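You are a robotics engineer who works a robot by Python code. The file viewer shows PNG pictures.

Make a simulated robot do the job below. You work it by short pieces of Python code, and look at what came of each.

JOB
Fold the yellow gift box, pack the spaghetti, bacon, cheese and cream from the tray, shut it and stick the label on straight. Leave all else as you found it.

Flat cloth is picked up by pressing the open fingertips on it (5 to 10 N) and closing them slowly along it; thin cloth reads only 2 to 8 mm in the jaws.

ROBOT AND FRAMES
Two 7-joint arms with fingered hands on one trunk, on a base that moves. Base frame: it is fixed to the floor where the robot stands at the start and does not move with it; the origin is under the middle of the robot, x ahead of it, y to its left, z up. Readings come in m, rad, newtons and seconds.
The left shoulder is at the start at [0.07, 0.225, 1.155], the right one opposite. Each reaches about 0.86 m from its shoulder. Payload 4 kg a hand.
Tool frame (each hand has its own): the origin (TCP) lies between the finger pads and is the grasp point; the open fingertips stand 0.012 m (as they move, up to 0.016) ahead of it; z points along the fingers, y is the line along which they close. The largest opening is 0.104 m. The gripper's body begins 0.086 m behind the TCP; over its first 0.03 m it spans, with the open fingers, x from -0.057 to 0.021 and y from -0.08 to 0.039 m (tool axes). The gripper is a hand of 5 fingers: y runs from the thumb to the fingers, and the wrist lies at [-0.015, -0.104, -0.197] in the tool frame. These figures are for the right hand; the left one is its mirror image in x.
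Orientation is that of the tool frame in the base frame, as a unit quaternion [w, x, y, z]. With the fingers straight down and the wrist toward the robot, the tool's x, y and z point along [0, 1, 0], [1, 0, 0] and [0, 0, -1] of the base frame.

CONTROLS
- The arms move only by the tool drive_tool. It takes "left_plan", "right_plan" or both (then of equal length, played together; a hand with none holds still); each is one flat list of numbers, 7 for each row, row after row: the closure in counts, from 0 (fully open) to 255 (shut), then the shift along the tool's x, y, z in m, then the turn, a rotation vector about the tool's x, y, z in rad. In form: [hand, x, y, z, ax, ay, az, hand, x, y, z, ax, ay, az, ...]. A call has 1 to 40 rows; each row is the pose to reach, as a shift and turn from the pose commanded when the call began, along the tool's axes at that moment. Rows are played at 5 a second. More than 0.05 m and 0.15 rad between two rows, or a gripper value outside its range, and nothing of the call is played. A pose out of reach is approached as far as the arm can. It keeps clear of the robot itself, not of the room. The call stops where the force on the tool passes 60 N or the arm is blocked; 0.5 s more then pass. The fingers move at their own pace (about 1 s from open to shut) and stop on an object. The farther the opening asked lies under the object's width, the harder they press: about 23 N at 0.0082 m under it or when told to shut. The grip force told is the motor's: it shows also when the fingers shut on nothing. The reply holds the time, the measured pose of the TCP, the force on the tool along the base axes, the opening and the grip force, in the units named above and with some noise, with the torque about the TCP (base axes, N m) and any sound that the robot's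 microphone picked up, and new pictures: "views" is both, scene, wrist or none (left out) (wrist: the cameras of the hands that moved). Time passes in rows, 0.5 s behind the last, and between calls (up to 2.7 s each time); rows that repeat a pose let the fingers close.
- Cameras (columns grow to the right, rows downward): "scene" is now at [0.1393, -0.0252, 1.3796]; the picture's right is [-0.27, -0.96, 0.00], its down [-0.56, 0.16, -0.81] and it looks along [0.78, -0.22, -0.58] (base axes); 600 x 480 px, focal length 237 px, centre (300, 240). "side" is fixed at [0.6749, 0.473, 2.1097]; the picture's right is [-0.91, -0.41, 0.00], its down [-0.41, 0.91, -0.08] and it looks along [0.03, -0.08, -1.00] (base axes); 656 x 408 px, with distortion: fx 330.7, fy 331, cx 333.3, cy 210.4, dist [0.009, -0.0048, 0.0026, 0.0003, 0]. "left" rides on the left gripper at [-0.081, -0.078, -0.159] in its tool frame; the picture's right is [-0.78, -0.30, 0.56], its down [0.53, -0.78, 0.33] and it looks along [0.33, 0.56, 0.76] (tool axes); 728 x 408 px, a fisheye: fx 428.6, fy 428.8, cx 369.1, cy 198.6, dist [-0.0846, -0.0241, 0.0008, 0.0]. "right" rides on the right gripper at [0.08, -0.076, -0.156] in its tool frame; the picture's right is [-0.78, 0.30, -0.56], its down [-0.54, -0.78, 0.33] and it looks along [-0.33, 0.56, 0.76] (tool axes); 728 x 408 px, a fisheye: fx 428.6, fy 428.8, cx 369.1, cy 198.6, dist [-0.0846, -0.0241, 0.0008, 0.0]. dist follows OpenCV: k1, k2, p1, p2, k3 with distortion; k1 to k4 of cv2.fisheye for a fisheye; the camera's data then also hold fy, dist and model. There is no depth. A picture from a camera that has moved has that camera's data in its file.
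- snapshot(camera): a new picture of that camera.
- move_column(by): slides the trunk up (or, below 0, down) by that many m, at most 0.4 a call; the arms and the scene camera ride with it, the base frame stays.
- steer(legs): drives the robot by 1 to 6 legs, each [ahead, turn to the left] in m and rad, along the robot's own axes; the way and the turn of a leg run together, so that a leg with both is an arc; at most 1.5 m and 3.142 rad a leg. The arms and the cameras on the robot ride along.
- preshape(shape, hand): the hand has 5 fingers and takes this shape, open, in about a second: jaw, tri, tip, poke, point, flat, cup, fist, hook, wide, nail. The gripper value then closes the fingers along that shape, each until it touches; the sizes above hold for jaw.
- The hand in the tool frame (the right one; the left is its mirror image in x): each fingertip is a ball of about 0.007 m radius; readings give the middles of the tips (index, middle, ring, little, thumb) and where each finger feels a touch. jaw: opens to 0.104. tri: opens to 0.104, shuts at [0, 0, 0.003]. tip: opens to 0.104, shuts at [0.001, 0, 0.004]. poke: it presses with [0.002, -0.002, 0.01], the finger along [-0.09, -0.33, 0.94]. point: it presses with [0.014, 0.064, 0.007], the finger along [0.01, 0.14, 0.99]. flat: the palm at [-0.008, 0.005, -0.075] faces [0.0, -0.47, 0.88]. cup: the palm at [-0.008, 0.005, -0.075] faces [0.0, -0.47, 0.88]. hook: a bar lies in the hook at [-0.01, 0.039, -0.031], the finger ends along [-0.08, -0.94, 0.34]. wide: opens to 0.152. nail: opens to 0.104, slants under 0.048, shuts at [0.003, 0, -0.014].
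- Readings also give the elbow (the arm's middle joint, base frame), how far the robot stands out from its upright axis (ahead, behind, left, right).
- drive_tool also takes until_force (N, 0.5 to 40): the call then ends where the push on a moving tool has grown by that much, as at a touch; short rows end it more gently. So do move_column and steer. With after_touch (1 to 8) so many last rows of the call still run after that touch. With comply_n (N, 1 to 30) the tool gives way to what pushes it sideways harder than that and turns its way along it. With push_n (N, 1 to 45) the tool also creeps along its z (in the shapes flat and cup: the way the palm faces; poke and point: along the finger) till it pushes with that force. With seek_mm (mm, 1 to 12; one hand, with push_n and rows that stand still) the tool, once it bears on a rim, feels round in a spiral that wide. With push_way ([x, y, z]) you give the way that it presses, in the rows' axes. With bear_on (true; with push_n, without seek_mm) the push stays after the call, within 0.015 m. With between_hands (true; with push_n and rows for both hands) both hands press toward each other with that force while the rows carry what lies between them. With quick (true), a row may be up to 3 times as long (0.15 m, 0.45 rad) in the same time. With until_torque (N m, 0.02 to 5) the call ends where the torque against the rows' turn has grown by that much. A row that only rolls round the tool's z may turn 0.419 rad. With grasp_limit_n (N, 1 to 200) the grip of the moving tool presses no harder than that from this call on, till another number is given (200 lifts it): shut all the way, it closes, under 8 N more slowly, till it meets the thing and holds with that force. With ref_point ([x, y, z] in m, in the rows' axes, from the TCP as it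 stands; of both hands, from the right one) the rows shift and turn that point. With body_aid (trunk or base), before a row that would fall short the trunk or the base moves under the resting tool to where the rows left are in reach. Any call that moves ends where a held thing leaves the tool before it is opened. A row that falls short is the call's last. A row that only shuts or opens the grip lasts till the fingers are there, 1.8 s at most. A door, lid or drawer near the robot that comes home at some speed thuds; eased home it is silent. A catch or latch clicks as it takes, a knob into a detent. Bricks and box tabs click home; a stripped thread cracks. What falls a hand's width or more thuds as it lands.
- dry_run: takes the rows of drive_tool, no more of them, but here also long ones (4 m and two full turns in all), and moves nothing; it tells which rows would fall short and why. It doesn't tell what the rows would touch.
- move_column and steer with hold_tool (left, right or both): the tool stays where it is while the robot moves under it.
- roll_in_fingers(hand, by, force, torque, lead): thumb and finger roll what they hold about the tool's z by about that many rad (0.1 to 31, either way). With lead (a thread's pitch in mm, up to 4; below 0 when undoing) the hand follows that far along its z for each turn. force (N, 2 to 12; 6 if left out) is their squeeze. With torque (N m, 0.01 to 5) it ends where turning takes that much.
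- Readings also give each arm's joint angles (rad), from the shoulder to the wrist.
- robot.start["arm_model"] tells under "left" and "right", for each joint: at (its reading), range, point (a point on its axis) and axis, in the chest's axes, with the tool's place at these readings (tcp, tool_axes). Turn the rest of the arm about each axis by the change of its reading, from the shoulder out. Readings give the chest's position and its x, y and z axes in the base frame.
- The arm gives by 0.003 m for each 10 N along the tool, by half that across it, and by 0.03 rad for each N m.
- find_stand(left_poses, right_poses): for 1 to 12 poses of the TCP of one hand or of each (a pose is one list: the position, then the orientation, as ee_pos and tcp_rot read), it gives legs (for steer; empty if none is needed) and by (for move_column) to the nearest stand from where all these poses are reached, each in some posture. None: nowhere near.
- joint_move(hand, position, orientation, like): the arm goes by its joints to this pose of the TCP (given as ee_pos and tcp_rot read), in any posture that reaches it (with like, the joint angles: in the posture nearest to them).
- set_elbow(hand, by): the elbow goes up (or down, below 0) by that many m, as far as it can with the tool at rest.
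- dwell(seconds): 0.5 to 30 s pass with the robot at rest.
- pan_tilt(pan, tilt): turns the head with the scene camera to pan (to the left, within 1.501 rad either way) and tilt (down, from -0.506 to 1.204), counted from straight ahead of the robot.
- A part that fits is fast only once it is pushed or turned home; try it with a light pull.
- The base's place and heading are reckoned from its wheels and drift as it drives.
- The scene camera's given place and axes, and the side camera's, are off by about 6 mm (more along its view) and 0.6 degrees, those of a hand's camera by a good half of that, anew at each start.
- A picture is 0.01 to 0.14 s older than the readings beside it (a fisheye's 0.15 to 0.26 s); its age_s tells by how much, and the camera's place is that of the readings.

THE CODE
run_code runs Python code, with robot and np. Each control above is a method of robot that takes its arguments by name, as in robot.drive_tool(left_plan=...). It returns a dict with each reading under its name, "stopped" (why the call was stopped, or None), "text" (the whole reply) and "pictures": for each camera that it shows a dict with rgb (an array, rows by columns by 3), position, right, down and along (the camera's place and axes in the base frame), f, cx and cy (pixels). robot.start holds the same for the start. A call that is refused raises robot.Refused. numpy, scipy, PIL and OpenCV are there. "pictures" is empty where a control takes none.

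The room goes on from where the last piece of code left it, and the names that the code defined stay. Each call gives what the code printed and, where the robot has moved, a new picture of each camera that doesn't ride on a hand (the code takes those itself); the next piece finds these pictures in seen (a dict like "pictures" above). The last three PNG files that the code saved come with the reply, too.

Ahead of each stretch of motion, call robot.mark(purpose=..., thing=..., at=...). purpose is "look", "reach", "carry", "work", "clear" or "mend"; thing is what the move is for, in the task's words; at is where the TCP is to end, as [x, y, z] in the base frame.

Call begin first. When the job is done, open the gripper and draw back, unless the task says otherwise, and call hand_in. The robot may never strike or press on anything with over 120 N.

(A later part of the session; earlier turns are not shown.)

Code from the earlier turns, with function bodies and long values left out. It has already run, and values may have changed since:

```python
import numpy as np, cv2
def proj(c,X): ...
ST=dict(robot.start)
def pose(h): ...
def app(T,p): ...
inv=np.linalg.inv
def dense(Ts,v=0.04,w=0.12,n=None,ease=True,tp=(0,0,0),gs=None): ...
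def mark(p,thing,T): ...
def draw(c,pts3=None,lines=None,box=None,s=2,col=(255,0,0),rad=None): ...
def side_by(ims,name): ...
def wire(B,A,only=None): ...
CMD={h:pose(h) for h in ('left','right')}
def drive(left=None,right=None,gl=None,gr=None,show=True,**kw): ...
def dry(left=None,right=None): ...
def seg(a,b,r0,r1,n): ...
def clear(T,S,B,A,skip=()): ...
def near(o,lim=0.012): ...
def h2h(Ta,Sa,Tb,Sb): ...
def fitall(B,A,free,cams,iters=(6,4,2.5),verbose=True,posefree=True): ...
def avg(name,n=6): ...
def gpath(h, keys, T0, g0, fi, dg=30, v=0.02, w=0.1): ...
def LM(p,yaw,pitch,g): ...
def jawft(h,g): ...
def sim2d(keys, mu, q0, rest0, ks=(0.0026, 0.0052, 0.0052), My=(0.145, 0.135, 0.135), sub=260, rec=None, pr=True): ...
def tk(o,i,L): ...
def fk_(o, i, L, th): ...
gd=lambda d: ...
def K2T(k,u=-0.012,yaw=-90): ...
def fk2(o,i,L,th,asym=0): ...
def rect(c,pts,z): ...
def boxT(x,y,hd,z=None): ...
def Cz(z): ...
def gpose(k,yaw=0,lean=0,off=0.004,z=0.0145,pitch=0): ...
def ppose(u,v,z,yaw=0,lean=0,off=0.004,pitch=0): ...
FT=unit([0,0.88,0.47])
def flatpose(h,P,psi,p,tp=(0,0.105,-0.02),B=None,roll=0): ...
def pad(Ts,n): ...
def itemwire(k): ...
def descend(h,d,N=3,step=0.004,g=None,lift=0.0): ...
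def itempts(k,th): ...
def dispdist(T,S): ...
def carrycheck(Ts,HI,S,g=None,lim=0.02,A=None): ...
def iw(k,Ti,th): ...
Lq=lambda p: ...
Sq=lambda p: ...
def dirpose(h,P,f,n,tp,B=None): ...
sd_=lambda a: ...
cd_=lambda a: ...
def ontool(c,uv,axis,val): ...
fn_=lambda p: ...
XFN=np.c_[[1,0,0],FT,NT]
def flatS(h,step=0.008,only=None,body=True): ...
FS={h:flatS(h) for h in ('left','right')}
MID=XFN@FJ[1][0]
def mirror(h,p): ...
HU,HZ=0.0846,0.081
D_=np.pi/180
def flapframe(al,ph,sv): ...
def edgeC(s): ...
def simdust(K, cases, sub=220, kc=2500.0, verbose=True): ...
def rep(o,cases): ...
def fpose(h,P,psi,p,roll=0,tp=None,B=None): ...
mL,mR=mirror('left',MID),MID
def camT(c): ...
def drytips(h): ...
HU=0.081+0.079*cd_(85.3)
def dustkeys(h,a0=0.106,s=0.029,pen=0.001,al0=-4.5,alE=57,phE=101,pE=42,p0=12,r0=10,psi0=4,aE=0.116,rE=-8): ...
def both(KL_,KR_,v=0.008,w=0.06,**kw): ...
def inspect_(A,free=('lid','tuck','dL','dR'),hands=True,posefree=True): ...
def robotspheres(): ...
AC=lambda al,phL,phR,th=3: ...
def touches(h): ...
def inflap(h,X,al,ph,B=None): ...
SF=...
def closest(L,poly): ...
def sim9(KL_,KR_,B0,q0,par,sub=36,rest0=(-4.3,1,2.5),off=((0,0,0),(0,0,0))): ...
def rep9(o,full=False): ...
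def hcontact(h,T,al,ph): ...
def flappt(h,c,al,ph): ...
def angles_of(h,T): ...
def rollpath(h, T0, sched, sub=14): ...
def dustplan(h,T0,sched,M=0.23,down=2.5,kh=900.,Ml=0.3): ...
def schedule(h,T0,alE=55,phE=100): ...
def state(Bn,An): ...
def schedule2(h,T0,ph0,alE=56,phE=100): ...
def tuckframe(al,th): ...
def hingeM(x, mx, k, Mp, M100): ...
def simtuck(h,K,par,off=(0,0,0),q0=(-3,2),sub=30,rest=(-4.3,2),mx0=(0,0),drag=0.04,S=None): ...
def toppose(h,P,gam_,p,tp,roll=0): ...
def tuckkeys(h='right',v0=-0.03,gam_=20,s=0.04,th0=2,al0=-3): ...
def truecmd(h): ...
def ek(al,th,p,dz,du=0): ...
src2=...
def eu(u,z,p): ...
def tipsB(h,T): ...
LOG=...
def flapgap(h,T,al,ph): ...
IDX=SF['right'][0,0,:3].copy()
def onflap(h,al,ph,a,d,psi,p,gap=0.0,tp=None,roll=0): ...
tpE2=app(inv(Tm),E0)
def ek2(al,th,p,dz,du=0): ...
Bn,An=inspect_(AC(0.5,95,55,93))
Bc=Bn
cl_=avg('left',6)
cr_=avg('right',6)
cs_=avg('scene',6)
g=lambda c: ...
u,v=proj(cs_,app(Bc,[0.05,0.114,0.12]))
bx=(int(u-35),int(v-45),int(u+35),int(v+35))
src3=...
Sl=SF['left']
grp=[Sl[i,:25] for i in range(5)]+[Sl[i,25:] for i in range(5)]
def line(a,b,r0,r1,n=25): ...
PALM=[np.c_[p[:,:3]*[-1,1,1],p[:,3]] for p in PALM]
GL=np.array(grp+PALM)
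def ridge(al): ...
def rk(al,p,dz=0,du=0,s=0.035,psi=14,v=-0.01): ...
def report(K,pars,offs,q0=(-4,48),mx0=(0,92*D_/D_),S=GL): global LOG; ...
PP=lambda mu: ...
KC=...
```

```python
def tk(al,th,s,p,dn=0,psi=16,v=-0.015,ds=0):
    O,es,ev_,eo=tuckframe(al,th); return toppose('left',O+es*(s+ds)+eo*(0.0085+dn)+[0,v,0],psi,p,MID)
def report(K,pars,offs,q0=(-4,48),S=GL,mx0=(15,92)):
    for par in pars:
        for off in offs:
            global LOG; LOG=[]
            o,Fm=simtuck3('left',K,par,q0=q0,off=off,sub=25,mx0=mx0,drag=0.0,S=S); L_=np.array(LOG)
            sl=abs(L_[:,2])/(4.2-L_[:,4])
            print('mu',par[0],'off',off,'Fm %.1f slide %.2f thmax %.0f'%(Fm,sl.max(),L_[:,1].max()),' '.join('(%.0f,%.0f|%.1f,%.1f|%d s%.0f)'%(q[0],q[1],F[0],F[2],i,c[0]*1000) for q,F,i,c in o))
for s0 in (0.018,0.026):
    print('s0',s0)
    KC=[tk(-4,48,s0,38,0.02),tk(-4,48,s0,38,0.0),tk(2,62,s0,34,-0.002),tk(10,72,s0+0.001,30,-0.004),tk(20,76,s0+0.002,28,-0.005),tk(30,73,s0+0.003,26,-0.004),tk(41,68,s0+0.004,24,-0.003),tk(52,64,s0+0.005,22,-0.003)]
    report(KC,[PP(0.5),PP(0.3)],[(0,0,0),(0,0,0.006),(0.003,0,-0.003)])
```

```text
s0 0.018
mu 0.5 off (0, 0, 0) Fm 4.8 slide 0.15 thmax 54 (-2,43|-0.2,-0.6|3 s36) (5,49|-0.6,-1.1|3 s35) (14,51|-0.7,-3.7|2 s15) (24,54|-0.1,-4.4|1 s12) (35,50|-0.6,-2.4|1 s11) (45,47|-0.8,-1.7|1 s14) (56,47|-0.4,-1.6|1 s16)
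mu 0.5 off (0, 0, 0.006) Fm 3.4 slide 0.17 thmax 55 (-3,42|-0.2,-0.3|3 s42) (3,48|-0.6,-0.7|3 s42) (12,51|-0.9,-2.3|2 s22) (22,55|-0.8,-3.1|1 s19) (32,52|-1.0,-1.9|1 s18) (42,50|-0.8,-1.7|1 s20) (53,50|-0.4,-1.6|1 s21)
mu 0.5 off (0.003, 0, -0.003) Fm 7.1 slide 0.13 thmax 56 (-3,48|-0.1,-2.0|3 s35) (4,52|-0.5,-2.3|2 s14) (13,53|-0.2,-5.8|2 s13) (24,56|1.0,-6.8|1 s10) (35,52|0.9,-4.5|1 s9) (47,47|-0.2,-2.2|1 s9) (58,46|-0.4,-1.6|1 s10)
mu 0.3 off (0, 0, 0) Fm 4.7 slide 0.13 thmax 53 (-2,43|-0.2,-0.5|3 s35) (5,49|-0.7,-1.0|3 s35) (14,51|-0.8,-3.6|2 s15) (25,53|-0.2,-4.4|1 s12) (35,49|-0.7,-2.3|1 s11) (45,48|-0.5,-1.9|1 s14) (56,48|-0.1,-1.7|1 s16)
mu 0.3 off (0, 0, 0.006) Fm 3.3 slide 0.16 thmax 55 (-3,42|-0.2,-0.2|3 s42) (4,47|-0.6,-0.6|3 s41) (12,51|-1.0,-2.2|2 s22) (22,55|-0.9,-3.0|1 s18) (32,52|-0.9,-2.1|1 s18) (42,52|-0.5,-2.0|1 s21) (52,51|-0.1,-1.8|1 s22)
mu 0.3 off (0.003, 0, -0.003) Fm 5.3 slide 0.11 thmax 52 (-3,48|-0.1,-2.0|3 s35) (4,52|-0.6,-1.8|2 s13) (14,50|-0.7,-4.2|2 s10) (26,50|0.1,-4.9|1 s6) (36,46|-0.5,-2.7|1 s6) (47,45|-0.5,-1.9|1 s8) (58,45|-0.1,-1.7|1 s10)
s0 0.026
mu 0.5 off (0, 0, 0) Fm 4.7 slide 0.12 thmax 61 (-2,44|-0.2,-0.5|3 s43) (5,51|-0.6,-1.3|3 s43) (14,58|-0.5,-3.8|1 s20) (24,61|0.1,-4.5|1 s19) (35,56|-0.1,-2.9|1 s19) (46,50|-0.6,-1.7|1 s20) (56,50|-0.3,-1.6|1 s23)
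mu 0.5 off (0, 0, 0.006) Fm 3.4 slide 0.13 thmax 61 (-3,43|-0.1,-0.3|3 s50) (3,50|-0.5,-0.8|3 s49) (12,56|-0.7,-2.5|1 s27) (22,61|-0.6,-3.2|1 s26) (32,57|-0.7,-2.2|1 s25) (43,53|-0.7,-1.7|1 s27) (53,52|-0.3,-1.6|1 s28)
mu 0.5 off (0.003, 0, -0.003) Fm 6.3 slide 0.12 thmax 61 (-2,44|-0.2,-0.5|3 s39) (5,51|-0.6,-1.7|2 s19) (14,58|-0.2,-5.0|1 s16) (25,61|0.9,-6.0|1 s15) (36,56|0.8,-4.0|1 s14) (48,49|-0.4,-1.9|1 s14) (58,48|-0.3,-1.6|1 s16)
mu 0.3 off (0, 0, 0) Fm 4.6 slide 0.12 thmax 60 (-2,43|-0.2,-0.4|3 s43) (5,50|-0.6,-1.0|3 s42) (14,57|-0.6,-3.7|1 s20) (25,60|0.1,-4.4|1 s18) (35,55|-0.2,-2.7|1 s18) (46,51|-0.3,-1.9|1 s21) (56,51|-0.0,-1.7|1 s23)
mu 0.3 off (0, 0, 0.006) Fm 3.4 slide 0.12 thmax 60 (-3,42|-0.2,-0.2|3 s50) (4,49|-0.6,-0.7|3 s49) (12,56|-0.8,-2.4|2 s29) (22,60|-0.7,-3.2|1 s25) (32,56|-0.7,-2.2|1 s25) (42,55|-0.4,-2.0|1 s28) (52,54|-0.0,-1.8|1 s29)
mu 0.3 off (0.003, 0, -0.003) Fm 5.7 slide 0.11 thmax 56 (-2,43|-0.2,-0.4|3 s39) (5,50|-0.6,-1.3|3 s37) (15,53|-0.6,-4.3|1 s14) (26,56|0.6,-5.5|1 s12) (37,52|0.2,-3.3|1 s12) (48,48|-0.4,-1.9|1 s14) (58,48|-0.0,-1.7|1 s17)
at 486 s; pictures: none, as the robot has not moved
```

```python
Tb=inv(Bc)@CMD['right']; Tm=inv(Bc)@pose('right'); print('right mid tip',app(Tb,mR).round(3),'left',app(inv(Bc)@CMD['left'],mL).round(3))
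f_=Tb[:3,:3]@FT; p0=np.degrees(np.arctan2(-f_[2],f_[0])); print(p0)
iR_=IDX.copy()
KRo=[Tb,ek2(0,72,-14,0.0,0.002),ek2(-3,50,-9,0.003,-0.002),toppose('right',[0.035,-0.075,0.312],26,-4,MID),toppose('right',[0.02,-0.165,0.285],42,2,IDX),toppose('right',[0.022,-0.192,0.215],52,6,IDX),toppose('right',[0.026,-0.184,0.183],54,6,IDX)]
KC=[tk(-4,48,0.028,38,0.018),tk(-4,48,0.028,38,0.0),tk(4,53,0.028,35,-0.001),tk(13,60,0.027,31,-0.004),tk(23,64,0.027,28,-0.005),tk(34,60,0.028,26,-0.004),tk(44,56,0.029,24,-0.003),tk(53,55,0.030,22,-0.003)]
report(KC,[PP(0.5),PP(0.3)],[(0,0,0),(0,0,0.006),(0.003,0,-0.003)],q0=(-4,44),mx0=(15,98))
KLo=[inv(Bc)@CMD['left'],toppose('left',[-0.022,0.146,0.215],32,10,MID),toppose('left',[-0.01,0.125,0.29],27,22,MID),toppose('left',[0.045,0.04,0.318],20,34,MID),KC[0]]
Ra=dense([Bc@T for T in KRo[:3]],v=0.012,w=0.08,tp=tpE2,ease=False); Rb=dense([Bc@T for T in KRo[2:]],v=0.026,w=0.11,tp=iR_)
Rp=Ra+Rb; La=dense([Bc@T for T in KLo],v=0.02,w=0.1,tp=mL); Lb=dense([Bc@T for T in KC[:4]],v=0.007,w=0.06,tp=mL)
print(len(Ra),len(Rb),len(La),len(Lb))
Lp=[CMD['left']]*2+La+Lb; n=max(len(Lp),len(Rp)); Lp=pad(Lp,n); Rp=pad(Rp,n)
for i,(a,b) in enumerate(zip(Lp,Rp)):
    A1=AC(-4,89,55,48); A2=AC(1,89,55,92) if i<len(Ra) else AC(13,89,55,60)
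    print(i,app(inv(Bc)@a,mL).round(3),near(clear(a,FS['left'],Bc,A1),0.015),'/',near(clear(a,FS['left'],Bc,A2),0.015),'||',app(inv(Bc)@b,iR_).round(3),near(clear(b,FS['right'],Bc,A1),0.015),'/',near(clear(b,FS['right'],Bc,A2),0.015),'|| h2h %.3f'%h2h(a,FS['left'],b,FS['right']))
r=dry(left=Lp,right=Rp)
```

```text
right mid tip [0.045 0.009 0.246] left [0.011 0.127 0.172]
-16.97159012928074
mu 0.5 off (0, 0, 0) Fm 3.2 slide 0.17 thmax 63 (-3,47|-0.2,-0.4|3 s47) (5,50|-0.8,-0.4|2 s29) (14,59|-1.0,-2.3|1 s26) (24,63|-0.7,-2.9|1 s25) (35,59|-0.8,-1.9|1 s25) (44,58|-0.5,-1.8|1 s29) (53,58|-0.2,-1.7|1 s30)
mu 0.5 off (0, 0, 0.006) Fm 2.5 slide 0.19 thmax 64 (-3,45|-0.1,-0.2|3 s53) (3,51|-0.6,-0.3|3 s56) (11,59|-1.0,-1.6|1 s33) (21,63|-1.1,-2.2|1 s32) (31,63|-0.8,-2.0|1 s35) (40,63|-0.5,-1.9|1 s38) (49,63|-0.2,-1.7|1 s38)
mu 0.5 off (0.003, 0, -0.003) Fm 4.1 slide 0.18 thmax 64 (-3,47|-0.2,-0.4|3 s42) (5,50|-0.8,-0.4|2 s24) (15,60|-0.8,-3.0|1 s20) (25,64|-0.1,-4.0|1 s19) (37,59|-0.4,-2.4|1 s19) (47,55|-0.5,-1.8|1 s20) (56,54|-0.2,-1.6|1 s22)
mu 0.3 off (0, 0, 0) Fm 3.2 slide 0.16 thmax 64 (-2,46|-0.2,-0.3|3 s46) (5,51|-0.7,-0.6|2 s30) (14,60|-0.9,-2.4|1 s26) (24,64|-0.6,-3.0|1 s25) (34,63|-0.4,-2.3|1 s28) (43,62|-0.1,-2.1|1 s32) (52,62|0.2,-1.9|1 s33)
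mu 0.3 off (0, 0, 0.006) Fm 2.8 slide 0.17 thmax 90 (-3,45|-0.1,-0.2|3 s53) (3,51|-0.5,-0.4|3 s56) (11,60|-0.9,-1.7|1 s34) (19,69|-0.9,-2.6|1 s37) (27,73|-0.4,-2.6|1 s45) (1,46|0.0,0.0|0 s72) (0,45|0.0,0.0|0 s72)
mu 0.3 off (0.003, 0, -0.003) Fm 4.1 slide 0.17 thmax 65 (-2,46|-0.2,-0.3|3 s42) (5,51|-0.8,-0.6|2 s25) (14,60|-0.8,-3.1|1 s21) (25,65|-0.1,-4.0|1 s20) (37,59|-0.3,-2.5|1 s19) (46,57|-0.1,-2.1|1 s22) (55,57|0.1,-1.8|1 s23)
6 16 21 14
0 [0.011 0.127 0.172] dL:10(10) / dL:5(10) || [0.031 0.026 0.251]  / tuck:4(31) || h2h 0.085
1 [0.011 0.127 0.172] dL:10(10) / dL:5(10) || [0.034 0.026 0.26 ] tuck:8(10) / tuck:13(31) || h2h 0.091
2 [0.004 0.131 0.177]  / dL:11(10) || [0.038 0.026 0.269] tuck:-1(10) /  || h2h 0.097
3 [-0.007  0.138  0.188]  /  || [0.043 0.026 0.277] tuck:-8(21) /  || h2h 0.103
4 [-0.018  0.144  0.201]  /  || [0.049 0.026 0.285] tuck:-6(0) /  || h2h 0.108
5 [-0.022  0.146  0.214]  /  || [0.056 0.026 0.293] tuck:-3(32) /  || h2h 0.111
6 [-0.021  0.145  0.229]  /  || [0.05  0.018 0.296] tuck:-4(31) /  || h2h 0.109
7 [-0.02   0.142  0.245]  /  || [0.039 0.002 0.302] tuck:4(31) /  || h2h 0.113
8 [-0.017  0.138  0.262]  /  || [ 0.027 -0.017  0.307] tuck:9(21) /  || h2h 0.122
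9 [-0.014  0.133  0.277]  /  || [ 0.019 -0.037  0.309] tuck:14(21) /  || h2h 0.134
10 [-0.011  0.127  0.288]  /  || [ 0.016 -0.056  0.311]  /  || h2h 0.147
11 [-0.007  0.119  0.295]  /  || [ 0.016 -0.077  0.31 ]  /  || h2h 0.161
12 [0.    0.108 0.302]  /  || [ 0.017 -0.099  0.307]  /  || h2h 0.173
13 [0.009 0.093 0.307]  /  || [ 0.018 -0.122  0.302]  /  || h2h 0.184
14 [0.019 0.077 0.312]  /  || [ 0.019 -0.144  0.296]  /  || h2h 0.192
15 [0.03  0.061 0.316]  /  || [ 0.02  -0.16   0.288]  /  || h2h 0.195
16 [0.04  0.046 0.318]  /  || [ 0.02  -0.172  0.277]  /  || h2h 0.194
17 [0.051 0.033 0.317]  /  || [ 0.021 -0.183  0.255]  /  || h2h 0.199
18 [0.062 0.021 0.312]  /  || [ 0.022 -0.191  0.229]  /  || h2h 0.203
19 [0.073 0.008 0.303]  /  || [ 0.023 -0.191  0.206]  /  || h2h 0.201
20 [ 0.085 -0.003  0.291]  /  || [ 0.025 -0.187  0.19 ]  /  || h2h 0.191
21 [ 0.094 -0.012  0.282] tuck:15(31) /  || [ 0.026 -0.184  0.183]  /  || h2h 0.182
22 [ 0.098 -0.015  0.277] tuck:15(31) /  || [ 0.026 -0.184  0.183]  /  || h2h 0.178
23 [ 0.096 -0.015  0.274] tuck:11(31) /  || [ 0.026 -0.184  0.183]  /  || h2h 0.176
24 [ 0.092 -0.015  0.27 ] tuck:5(31) /  || [ 0.026 -0.184  0.183]  /  || h2h 0.172
25 [ 0.087 -0.015  0.266] tuck:-1(31) /  || [ 0.026 -0.184  0.183]  /  || h2h 0.169
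26 [ 0.082 -0.015  0.264] tuck:-7(31) /  || [ 0.026 -0.184  0.183]  /  || h2h 0.167
27 [ 0.075 -0.015  0.263] tuck:-9(10) /  || [ 0.026 -0.184  0.183]  /  || h2h 0.165
28 [ 0.068 -0.015  0.262] tuck:-9(13) /  || [ 0.026 -0.184  0.183]  /  || h2h 0.164
29 [ 0.062 -0.015  0.261] tuck:-3(13) /  || [ 0.026 -0.184  0.183]  /  || h2h 0.162
30 [ 0.056 -0.015  0.26 ] tuck:3(12) /  || [ 0.026 -0.184  0.183]  /  || h2h 0.161
31 [ 0.05  -0.015  0.258] tuck:9(12) / tuck:13(10) lid:15(10) || [ 0.026 -0.184  0.183]  /  || h2h 0.159
32 [ 0.044 -0.015  0.256] tuck:15(12) / tuck:9(10) lid:14(10) || [ 0.026 -0.184  0.183]  /  || h2h 0.158
33 [ 0.038 -0.015  0.253]  / tuck:5(10) lid:14(10) || [ 0.026 -0.184  0.183]  /  || h2h 0.157
34 [ 0.033 -0.015  0.25 ]  / tuck:1(10) || [ 0.026 -0.184  0.183]  /  || h2h 0.155
35 [ 0.029 -0.015  0.248]  / tuck:-3(10) || [ 0.026 -0.184  0.183]  /  || h2h 0.154
36 [ 0.027 -0.015  0.247]  / tuck:-4(10) || [ 0.026 -0.184  0.183]  /  || h2h 0.154
dry: every row is in reach
left fingertips at the last pose, as now bent (base frame): [[0.681, -0.057, 1.132], [0.699, -0.04, 1.127], [0.696, -0.016, 1.128], [0.683, 0.012, 1.138], [0.639, -0.071, 1.163]]
right fingertips at the last pose, as now bent (base frame): [[0.691, -0.21, 1.062], [0.715, -0.216, 1.06], [0.726, -0.237, 1.058], [0.729, -0.27, 1.059], [0.64, -0.228, 1.069]]
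at 486 s; pictures: scene, side
```

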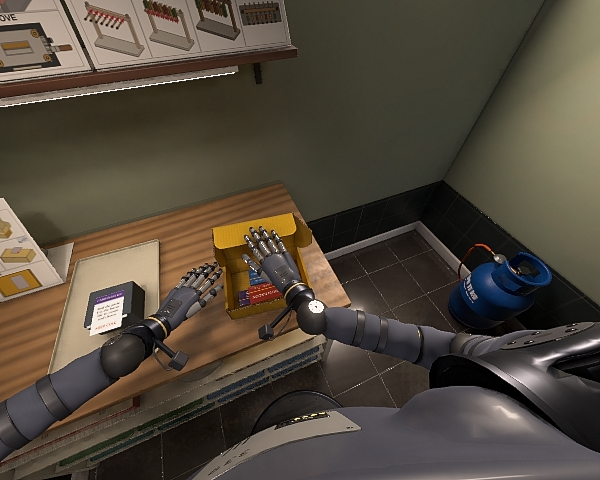

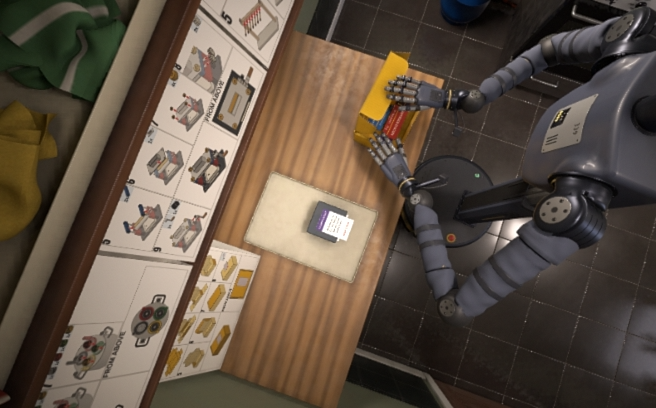

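```python
KRo=[Tb,ek2(0,72,-14,0.001,0.002),ek2(-3,48,-9,0.008,-0.004),toppose('right',[0.03,-0.075,0.318],26,-4,MID),toppose('right',[0.02,-0.165,0.288],42,2,IDX),toppose('right',[0.022,-0.192,0.22],52,6,IDX),toppose('right',[0.026,-0.184,0.188],54,6,IDX)]
KLo[-1]=tk(-3,48,0.028,38,0.022)
Ra=dense([Bc@T for T in KRo[:3]],v=0.012,w=0.08,tp=tpE2,ease=False); Rb=dense([Bc@T for T in KRo[2:]],v=0.026,w=0.11,tp=iR_)
Rp=Ra+Rb; Lp=[CMD['left']]*2+dense([Bc@T for T in KLo],v=0.02,w=0.1,tp=mL); n=max(len(Lp),len(Rp)); Lp=pad(Lp,n); Rp=pad(Rp,n)
print(n,min(h2h(a,FS['left'],b,FS['right']) for a,b in zip(Lp,Rp)))
mark('reach','lid and right dust flap of the gift box',Lp[-1])
r=drive(left=Lp,right=Rp)
Bn,An=inspect_(AC(-3,89,55,50))
```

```text
23 0.0854336887178361
t 493.1 stopped: None
  left [ 0.6632 -0.0254  1.1586] F [-0.2, 0.2, -0.2] M [-0.03, 0.0, 0.0] gap 0.0001 gf 0.1 q [ 1.23  0.4  -1.28  1.85  0.94 -1.43  1.14]
  right [ 0.6471 -0.2742  1.0061] F [0.1, 0.1, -0.5] M [-0.01, 0.0, -0.02] gap 0.0961 gf 0.0 q [ 0.15  1.09 -0.55  1.66  2.16 -0.59 -1.26]
  > left joints allow a turn about the tool's z of: [3.316, -2.443]
  > right joints allow a turn about the tool's z of: [0.349, -2.618]
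  > stops so far: 1
  err left [0.0016 0.0007 0.    ] 0.006
  err right [-0.0009  0.0006  0.0017] 0.002
fit [ 0.6722 -0.0268 -2.0375] {'lid': (3.0, 0.1), 'tuck': (46.4, 0.4), 'dL': (86.4, 1.1), 'dR': (55.6, 0.5)} n [149, 186, 114, 231] med 0.72
alpha -1.7
at 493 s; pictures: scene, side, a.png
```

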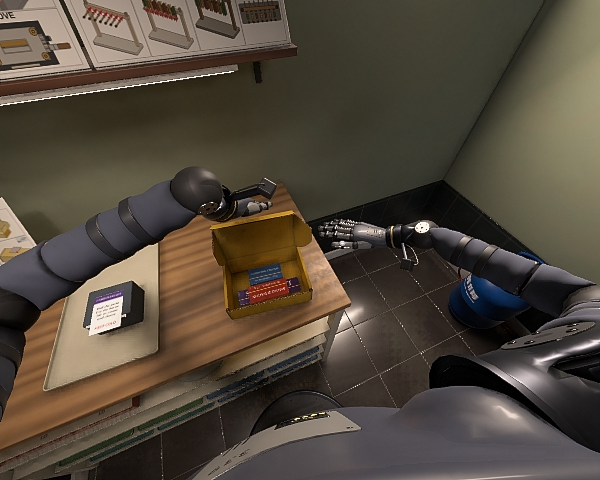

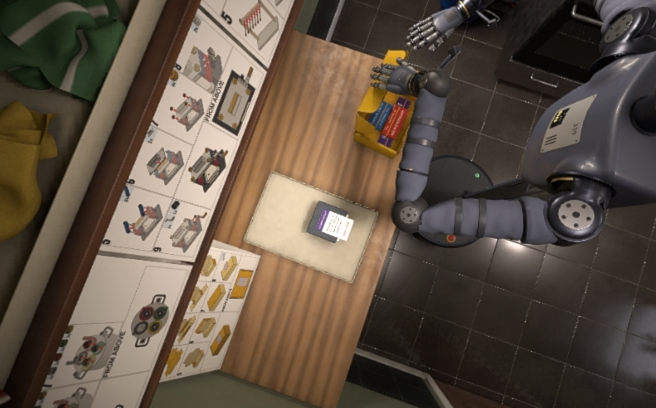

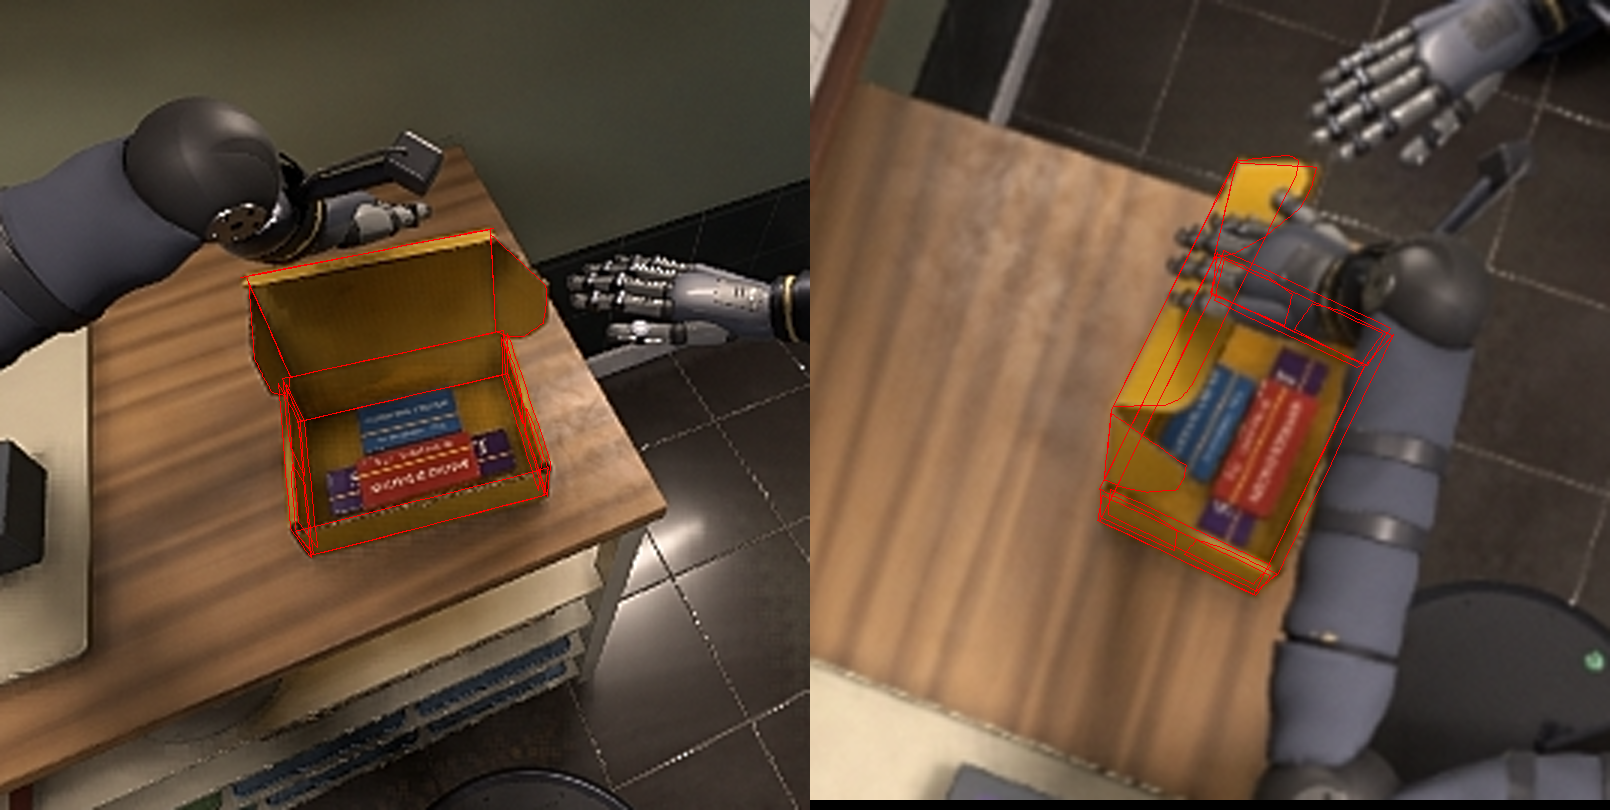

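```python
Bc=Bn
cl_=avg('left',6); cr_=avg('right',6); cs_=avg('scene',8); cd2=avg('side',8)
al=An['lid']+An['B']-90
draw(g(cr_),lines=wire(Bc,An),s=2).save('r.png'); draw(g(cl_),lines=wire(Bc,An),s=2).save('l.png')
u,v=proj(cs_,app(Bc,[0.05,0.114,0.16])); bx=(int(u-30),int(v-45),int(u+30),int(v+35))
u2,v2=proj(cd2,app(Bc,[0.05,0.114,0.16])); bx2=(int(u2-22),int(v2-25),int(u2+23),int(v2+25))
W2=sum([wire(Bc,AC(al,p_,55,46),only=('dL',)) for p_ in (80,90)],[])
side_by([draw(g(cs_),box=bx,s=9),draw(g(cs_),lines=W2,box=bx,s=9),draw(g(cd2),lines=W2,box=bx2,s=14)],'a.png')
for cams in ([cs_,cd2],[cs_,cd2,cr_],[cs_,cd2,cl_,cr_]):
    fitall(Bc,AC(al,89,55,46),['lid','tuck','dL','dR'],cams)
```

```text
fit [ 0.6711 -0.0272 -2.1085] {'lid': (3.0, 0.2), 'tuck': (45.6, 0.5), 'dL': (105.9, 2.2), 'dR': (53.3, 0.8)} n [164, 193] med 0.49
fit [ 0.6721 -0.0273 -2.2211] {'lid': (3.1, 0.1), 'tuck': (45.8, 0.5), 'dL': (105.4, 2.1), 'dR': (49.9, 0.3)} n [163, 196, 247] med 0.72
fit [ 0.6723 -0.0267 -2.0257] {'lid': (3.0, 0.1), 'tuck': (46.4, 0.4), 'dL': (86.1, 1.0), 'dR': (55.5, 0.5)} n [146, 194, 114, 232] med 0.76
at 493 s; pictures: r.png, l.png, a.png
```

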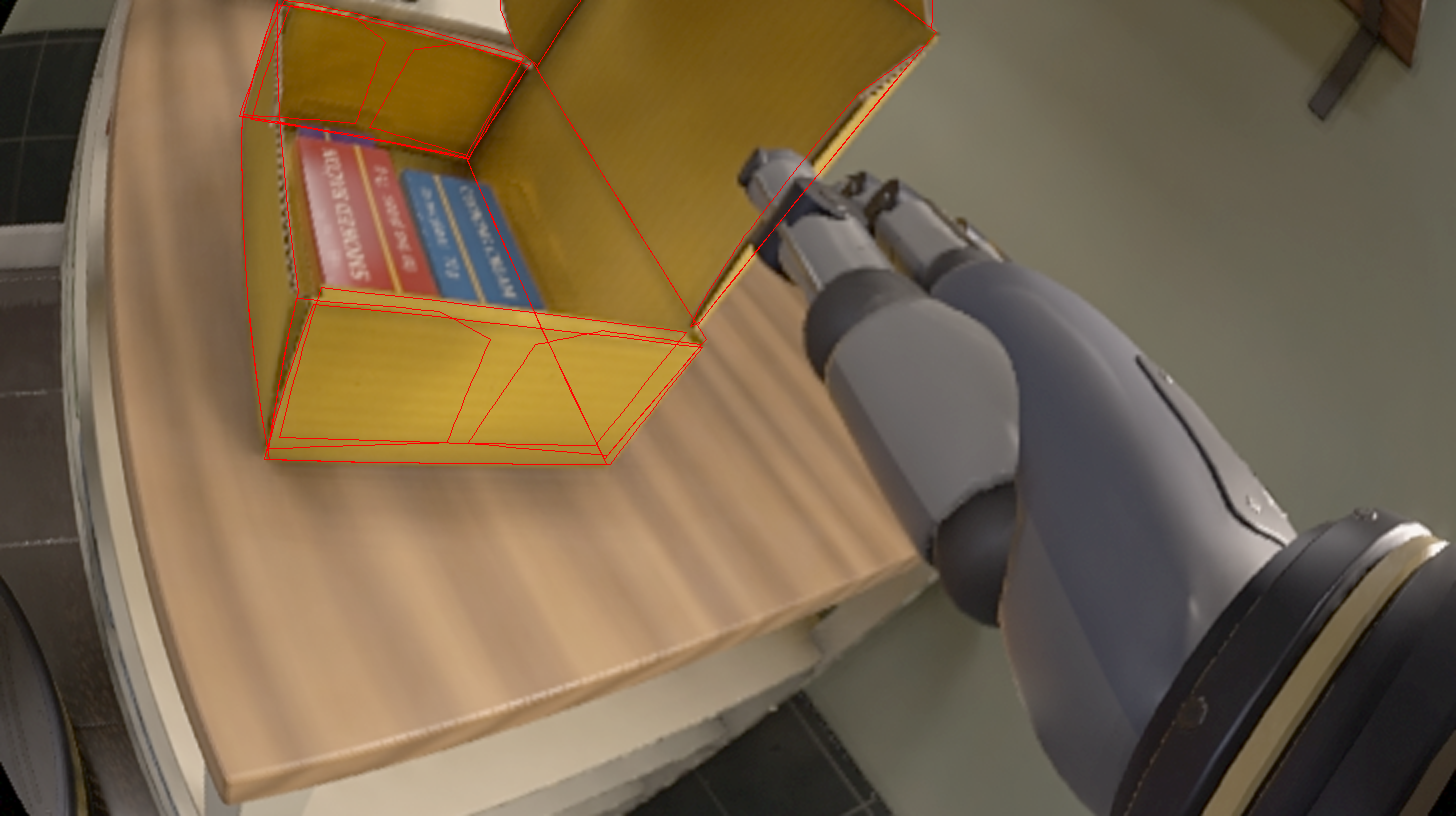

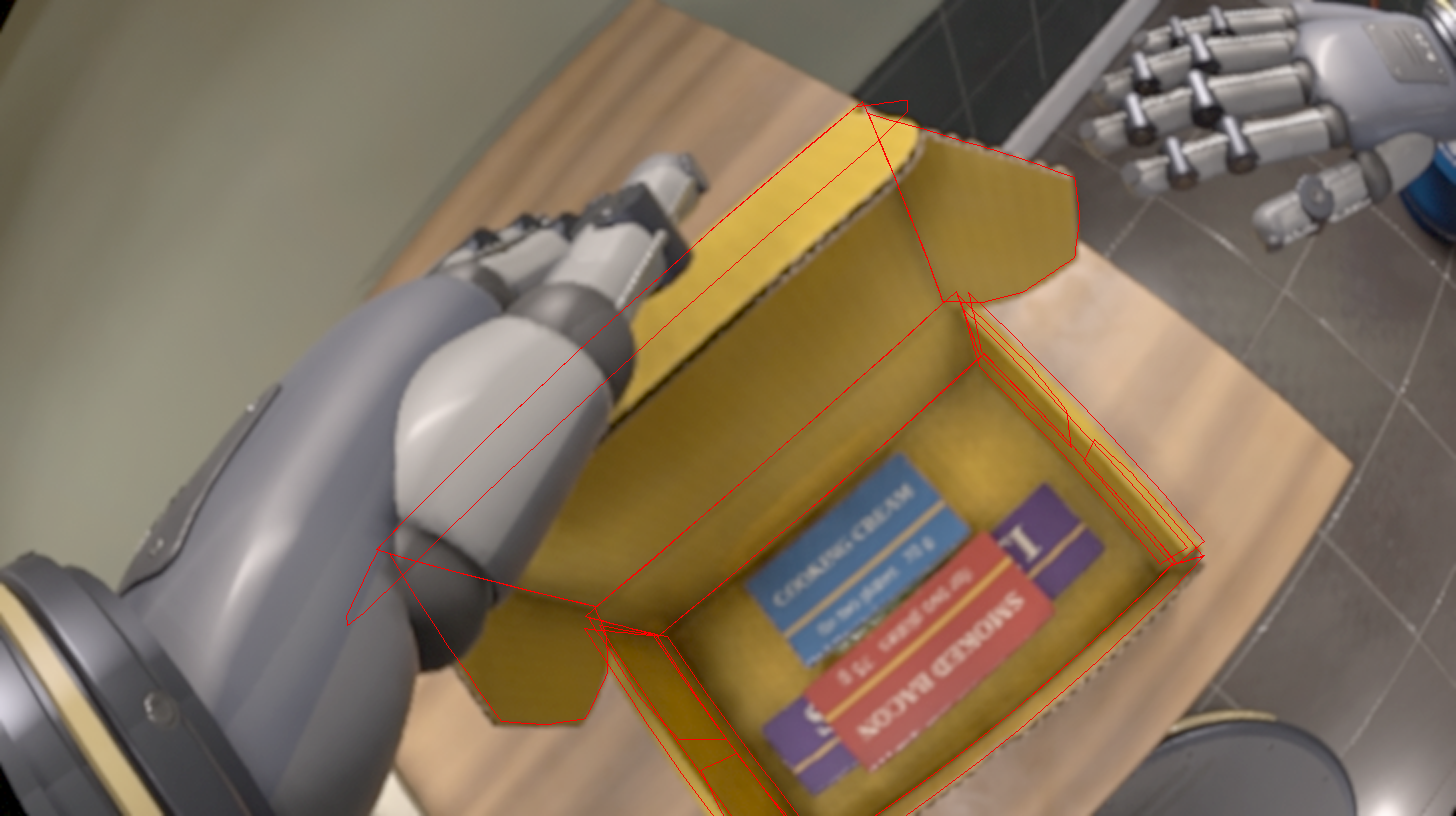

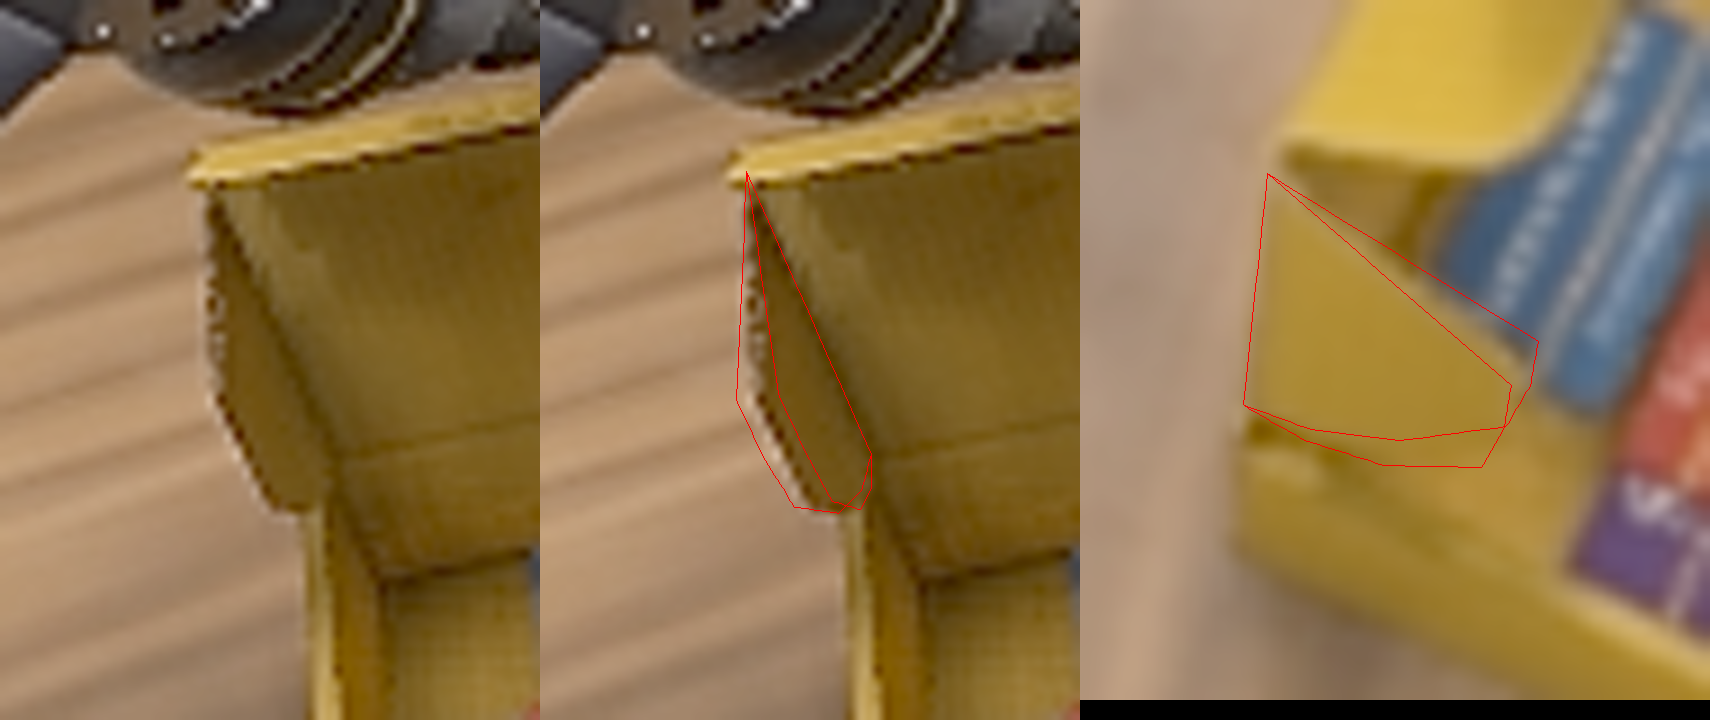

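```python
KC=[inv(Bc)@CMD['left'],tk(-1.7,46.4,0.026,38,0.0),tk(5,52,0.026,35,-0.003),tk(13,59,0.025,31,-0.006),tk(23,63,0.025,28,-0.007),tk(34,60,0.026,26,-0.007),tk(44,56,0.027,24,-0.006),tk(53,55,0.028,22,-0.006)]
report(KC,[PP(0.5),PP(0.3)],[(0,0,0),(0,0,0.004),(0,0,0.008)],q0=(-2,44),mx0=(15,98))
KRf=[inv(Bc)@CMD['right']]
for al_,ph,psi,a_,d_,gp in [(13,55,54,0.11,0.050,0.004),(14,75,54,0.11,0.049,-0.001),(15,96,52,0.11,0.047,-0.001),(23,97,52,0.11,0.046,-0.001),(34,97,52,0.11,0.045,-0.001),(44,96,52,0.11,0.044,-0.001),(53,95,52,0.11,0.043,-0.001)]:
    T,i,c=onflap('right',al_,ph,a_,d_,psi,8,gp); KRf.append(T)
    print(al_,ph,'finger',i,c.round(3),'idx',app(T,IDX).round(3),near(clear(Bc@T,FS['right'],Bc,AC(al_,88,ph,58),skip=('dR',)),0.03),'h2h %.3f'%min(h2h(Bc@T,FS['right'],Bc@K,FS['left']) for K in KC))
r=dry(left=[Bc@T for T in KC[1:]]); r=dry(right=[Bc@T for T in KRf[1:]])
```

```text
mu 0.5 off (0, 0, 0) Fm 3.8 slide 0.12 thmax 67 (-2,49|-0.2,-0.6|3 s47) (6,53|-0.7,-1.3|2 s28) (14,63|-0.7,-3.1|1 s24) (24,67|-0.3,-3.7|1 s23) (36,63|-0.1,-2.8|1 s23) (46,57|-0.5,-1.8|1 s22) (55,55|-0.2,-1.7|1 s23)
mu 0.5 off (0, 0, 0.004) Fm 3.1 slide 0.14 thmax 65 (-2,48|-0.2,-0.5|3 s52) (5,51|-0.7,-0.8|2 s32) (12,61|-0.8,-2.3|1 s28) (22,65|-0.8,-2.9|1 s27) (34,63|-0.5,-2.3|1 s27) (43,59|-0.5,-1.8|1 s27) (53,58|-0.2,-1.7|1 s27)
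mu 0.5 off (0, 0, 0.008) Fm 2.7 slide 0.17 thmax 65 (-3,47|-0.1,-0.3|3 s56) (3,51|-0.6,-0.3|3 s56) (11,60|-0.9,-1.7|1 s33) (20,65|-1.1,-2.4|1 s32) (31,63|-0.8,-2.0|1 s32) (41,62|-0.5,-1.9|1 s33) (50,61|-0.2,-1.8|1 s33)
mu 0.3 off (0, 0, 0) Fm 3.8 slide 0.14 thmax 65 (-1,48|-0.2,-0.5|3 s47) (6,52|-0.8,-1.1|2 s27) (14,61|-0.8,-2.9|1 s23) (24,65|-0.3,-3.6|1 s22) (36,62|-0.2,-2.7|1 s22) (45,58|-0.1,-2.1|1 s24) (54,58|0.2,-1.9|1 s25)
mu 0.3 off (0, 0, 0.004) Fm 3.1 slide 0.15 thmax 65 (-2,47|-0.2,-0.4|3 s51) (5,51|-0.7,-0.7|2 s32) (12,61|-0.9,-2.2|1 s28) (22,65|-0.8,-2.9|1 s27) (33,64|-0.4,-2.4|1 s28) (42,63|-0.1,-2.2|1 s30) (51,62|0.2,-2.0|1 s31)
mu 0.3 off (0, 0, 0.008) Fm 2.7 slide 0.16 thmax 67 (-3,46|-0.2,-0.3|3 s55) (3,52|-0.6,-0.5|3 s56) (11,60|-0.8,-1.8|1 s34) (20,66|-1.0,-2.5|1 s34) (30,67|-0.4,-2.5|1 s35) (38,67|-0.1,-2.3|1 s38) (48,67|0.3,-2.1|1 s38)
13 55 finger 0 [0.11  0.05  0.002] idx [ 0.03  -0.153  0.181]  h2h 0.126
14 75 finger 0 [0.11  0.049 0.002] idx [ 0.017 -0.134  0.177] lid:24(10) h2h 0.108
15 96 finger 0 [0.11  0.047 0.002] idx [ 0.013 -0.117  0.175] lid:18(10) h2h 0.092
23 97 finger 0 [0.11  0.046 0.002] idx [ 0.002 -0.116  0.164] lid:18(10) h2h 0.091
34 97 finger 0 [0.11  0.045 0.002] idx [-0.012 -0.116  0.147] lid:20(10) h2h 0.090
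44 96 finger 0 [0.11  0.044 0.002] idx [-0.021 -0.117  0.129] lid:22(10) h2h 0.095
53 95 finger 0 [0.11  0.043 0.002] idx [-0.027 -0.118  0.112] iR:21(10) oR:21(10) lid:24(10) eFR:26(0) h2h 0.102
dry: every row is in reach
left fingertips at the last pose, as now bent (base frame): [[0.587, -0.055, 1.052], [0.606, -0.038, 1.05], [0.603, -0.014, 1.05], [0.589, 0.014, 1.057], [0.541, -0.069, 1.076]]
dry: every row is in reach
right fingertips at the last pose, as now bent (base frame): [[0.641, -0.143, 0.991], [0.666, -0.15, 0.989], [0.676, -0.171, 0.987], [0.677, -0.204, 0.987], [0.59, -0.16, 1.0]]
at 493 s; pictures: scene, side
```

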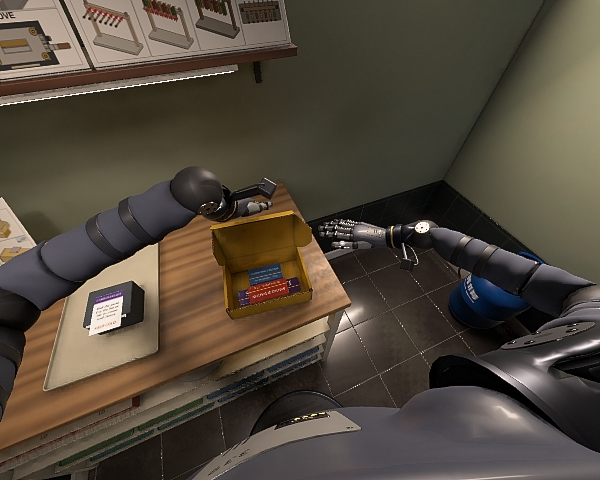

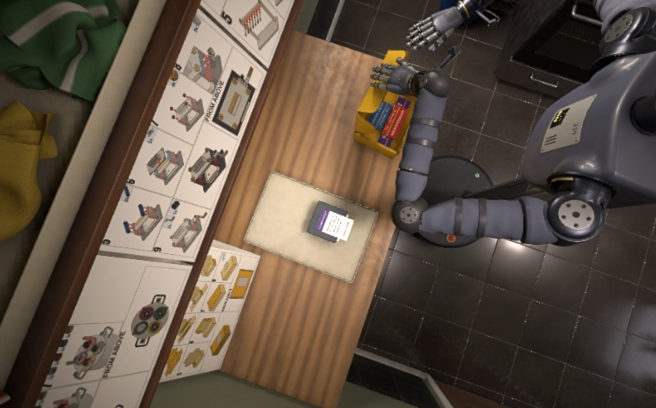

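```python
Lp=dense([Bc@T for T in KC[:4]],v=0.008,w=0.06,tp=mL); print(len(Lp))
mark('work','lid of the gift box',Bc@KC[-1])
r=drive(left=Lp+[Lp[-1]])
Bn,An=inspect_(AC(12,86,55,60))
def tuckstate(Bn,An):
    al=An['lid']+An['B']-90; O,es,ev_,eo=tuckframe(al,An['tuck']); Tl_,ftl,n_,e_=truecmd('left')
    X=app(inv(Bn)@pose('left'),ftl)-O
    print('tips (s,v,n)',np.c_[X@es,X[:,1],X@eo].round(4).tolist()); print('creep',[(mirror('left',ftl[i])@XFN)[2].round(4) for i in range(4)],'F',ST['left_ft_force'],[i for i,t in touches('left')])
tuckstate(Bn,An)
```

```text
13
t 496.4 stopped: None
  left [ 0.5941 -0.0236  1.112 ] F [1.2, -0.3, 3.6] M [0.02, -0.32, 0.0] gap 0.0001 gf 0.0 q [ 1.09  0.45 -1.41  2.14  0.6  -1.47  1.36]
  > left_touch: [-, [0.0116, 0.105, -0.0124], [0.0329, 0.0959, -0.0175], -, -]
  > left joints allow a turn about the tool's z of: [4.014, -1.745]
  > stops so far: 1
  err left [-0.0003  0.0016  0.0017] 0.01
fit [ 0.6713 -0.0263 -2.375 ] {'lid': (17.5, 0.1), 'tuck': (66.0, 2.5), 'dL': (86.4, 10.3), 'dR': (54.9, 0.6)} n [93, 215, 167, 218] med 0.81
alpha 12.8
tips (s,v,n) [[0.0411, -0.0314, 0.0127], [0.0251, -0.0133, 0.0066], [0.0296, 0.0106, 0.0057], [0.0448, 0.0394, 0.0142], [0.0896, -0.0461, 0.0304]]
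creep [np.float64(-0.0671), np.float64(-0.0667), np.float64(-0.0644), np.float64(-0.0675)] F [1.2, -0.3, 3.6] [1, 2]
at 496 s; pictures: scene, side, a.png
```

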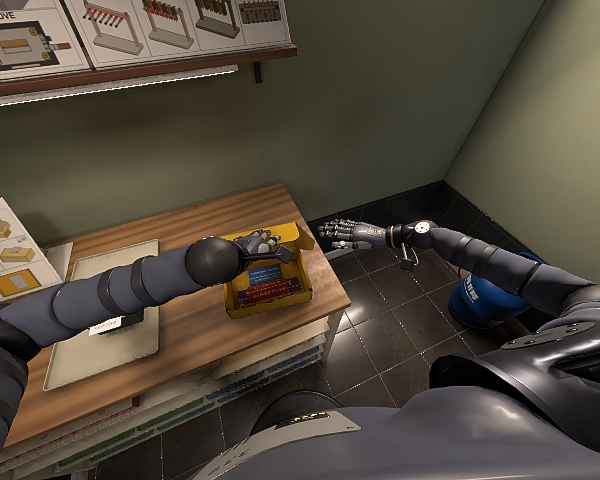

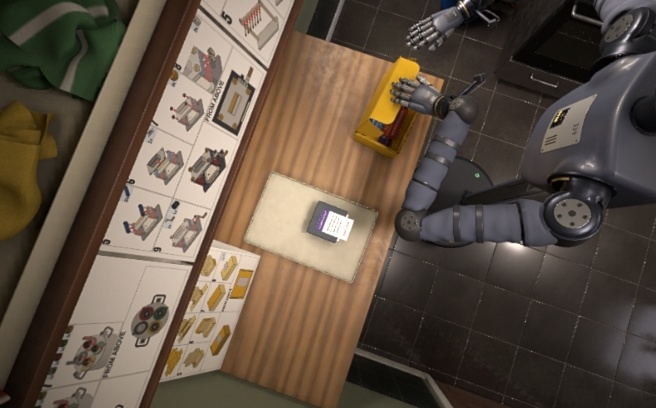

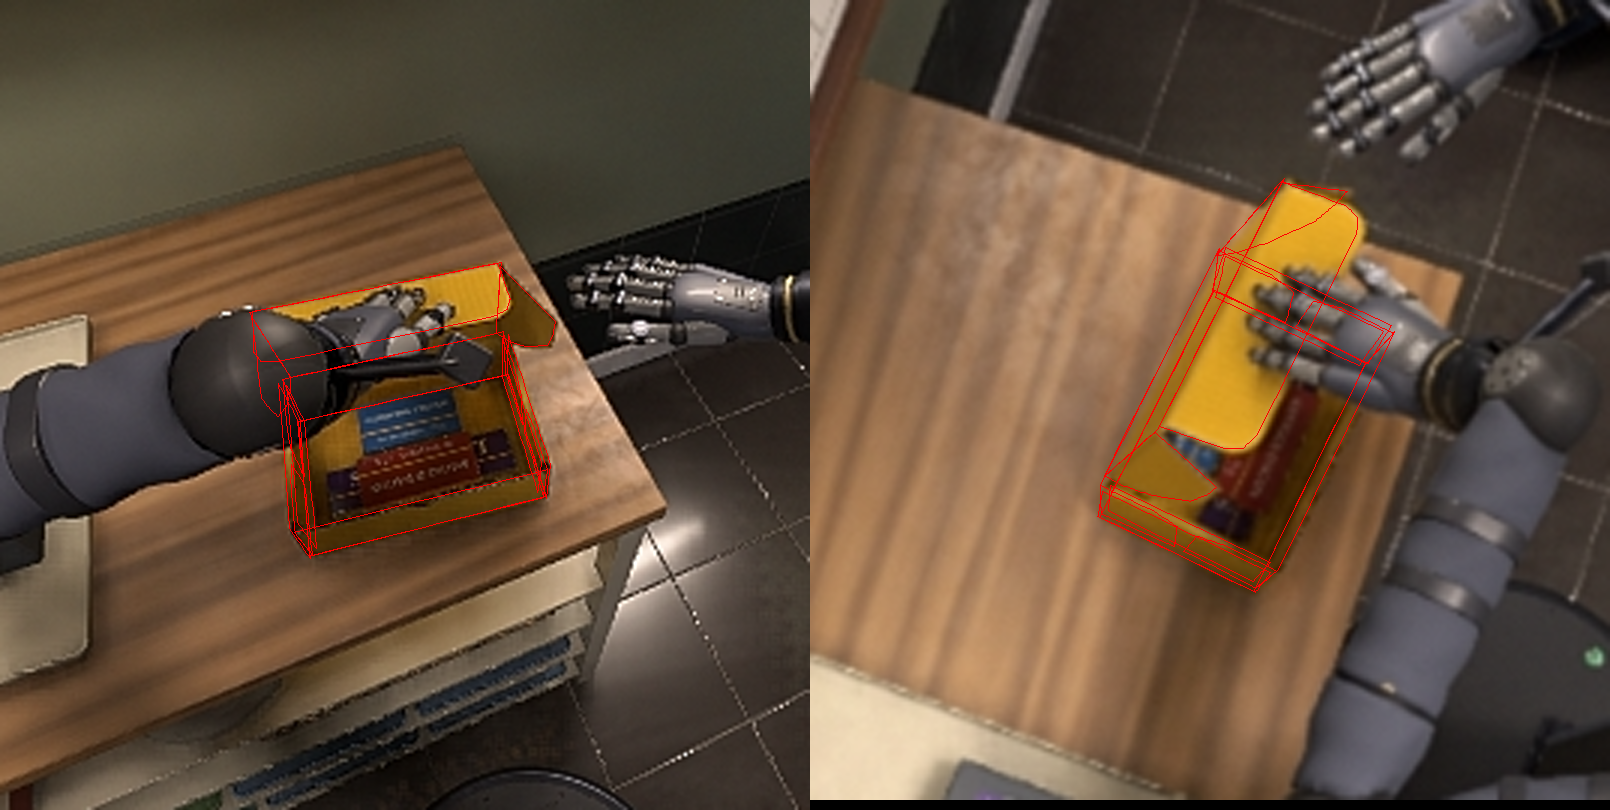

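```python
Bk=Bc.copy()
Rp=dense([CMD['right']]+[Bk@T for T in KRf[1:4]],v=0.008,w=0.06,tp=IDX); n=len(Rp)
Lp=dense([CMD['left'],Bk@tk(14.5,60,0.025,30.5,-0.0065)],n=n,tp=mL)
mark('work','right dust flap of the gift box',Bk@KRf[-1])
r=drive(left=Lp+[Lp[-1]],right=Rp+[Rp[-1]])
Bn,An=inspect_(AC(14.5,86,94,65))
tuckstate(Bn,An); al=An['lid']+An['B']-90
for i,t in touches('right'): print(i,inflap('right',app(pose('right'),t),al,An['dR'],Bn).round(4))
cl_=avg('left',4); draw(g(cl_),s=2).save('l.png')
```

```text
t 499.5 stopped: None
  left [ 0.5904 -0.0257  1.1082] F [-0.3, 0.9, 3.5] M [-0.04, -0.36, 0.1] gap 0.0001 gf 0.1 q [ 1.09  0.45 -1.43  2.14  0.58 -1.47  1.38]
  right [ 0.6345 -0.2088  0.9932] F [-0.4, -2.5, 0.3] M [0.12, 0.02, -0.12] gap 0.0 gf 0.0 q [ 0.26  1.07 -0.78  1.78  1.91 -0.37 -0.96]
  > left_touch: [-, [0.0102, 0.1061, -0.015], [0.0326, 0.0985, -0.0191], -, -]
  > right_touch: [[0.0165, 0.1041, -0.0243], -, -, -, -]
  > left joints allow a turn about the tool's z of: [4.189, -1.745]
  > right joints allow a turn about the tool's z of: [0.0, -2.967]
  > stops so far: 1
  err left [ 0.0004 -0.0006  0.0013] 0.007
  err right [ 0.0004 -0.0017  0.0001] 0.011
fit [ 0.6704 -0.0256 -2.5325] {'lid': (18.6, 0.1), 'tuck': (65.8, 1.3), 'dL': (86.0, 12.0), 'dR': (96.0, 0.4)} n [117, 211, 156, 195] med 0.79
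alpha 13.9
tips (s,v,n) [[0.0401, -0.0343, 0.0111], [0.0235, -0.0151, 0.0066], [0.0273, 0.0078, 0.0072], [0.0442, 0.0365, 0.0123], [0.0884, -0.049, 0.0291]]
creep [np.float64(-0.0673), np.float64(-0.0688), np.float64(-0.0682), np.float64(-0.0675)] F [-0.3, 0.9, 3.5] [1, 2]
0 [0.1107 0.0439 0.0021]
at 499 s; pictures: scene, side, a.png, l.png
```

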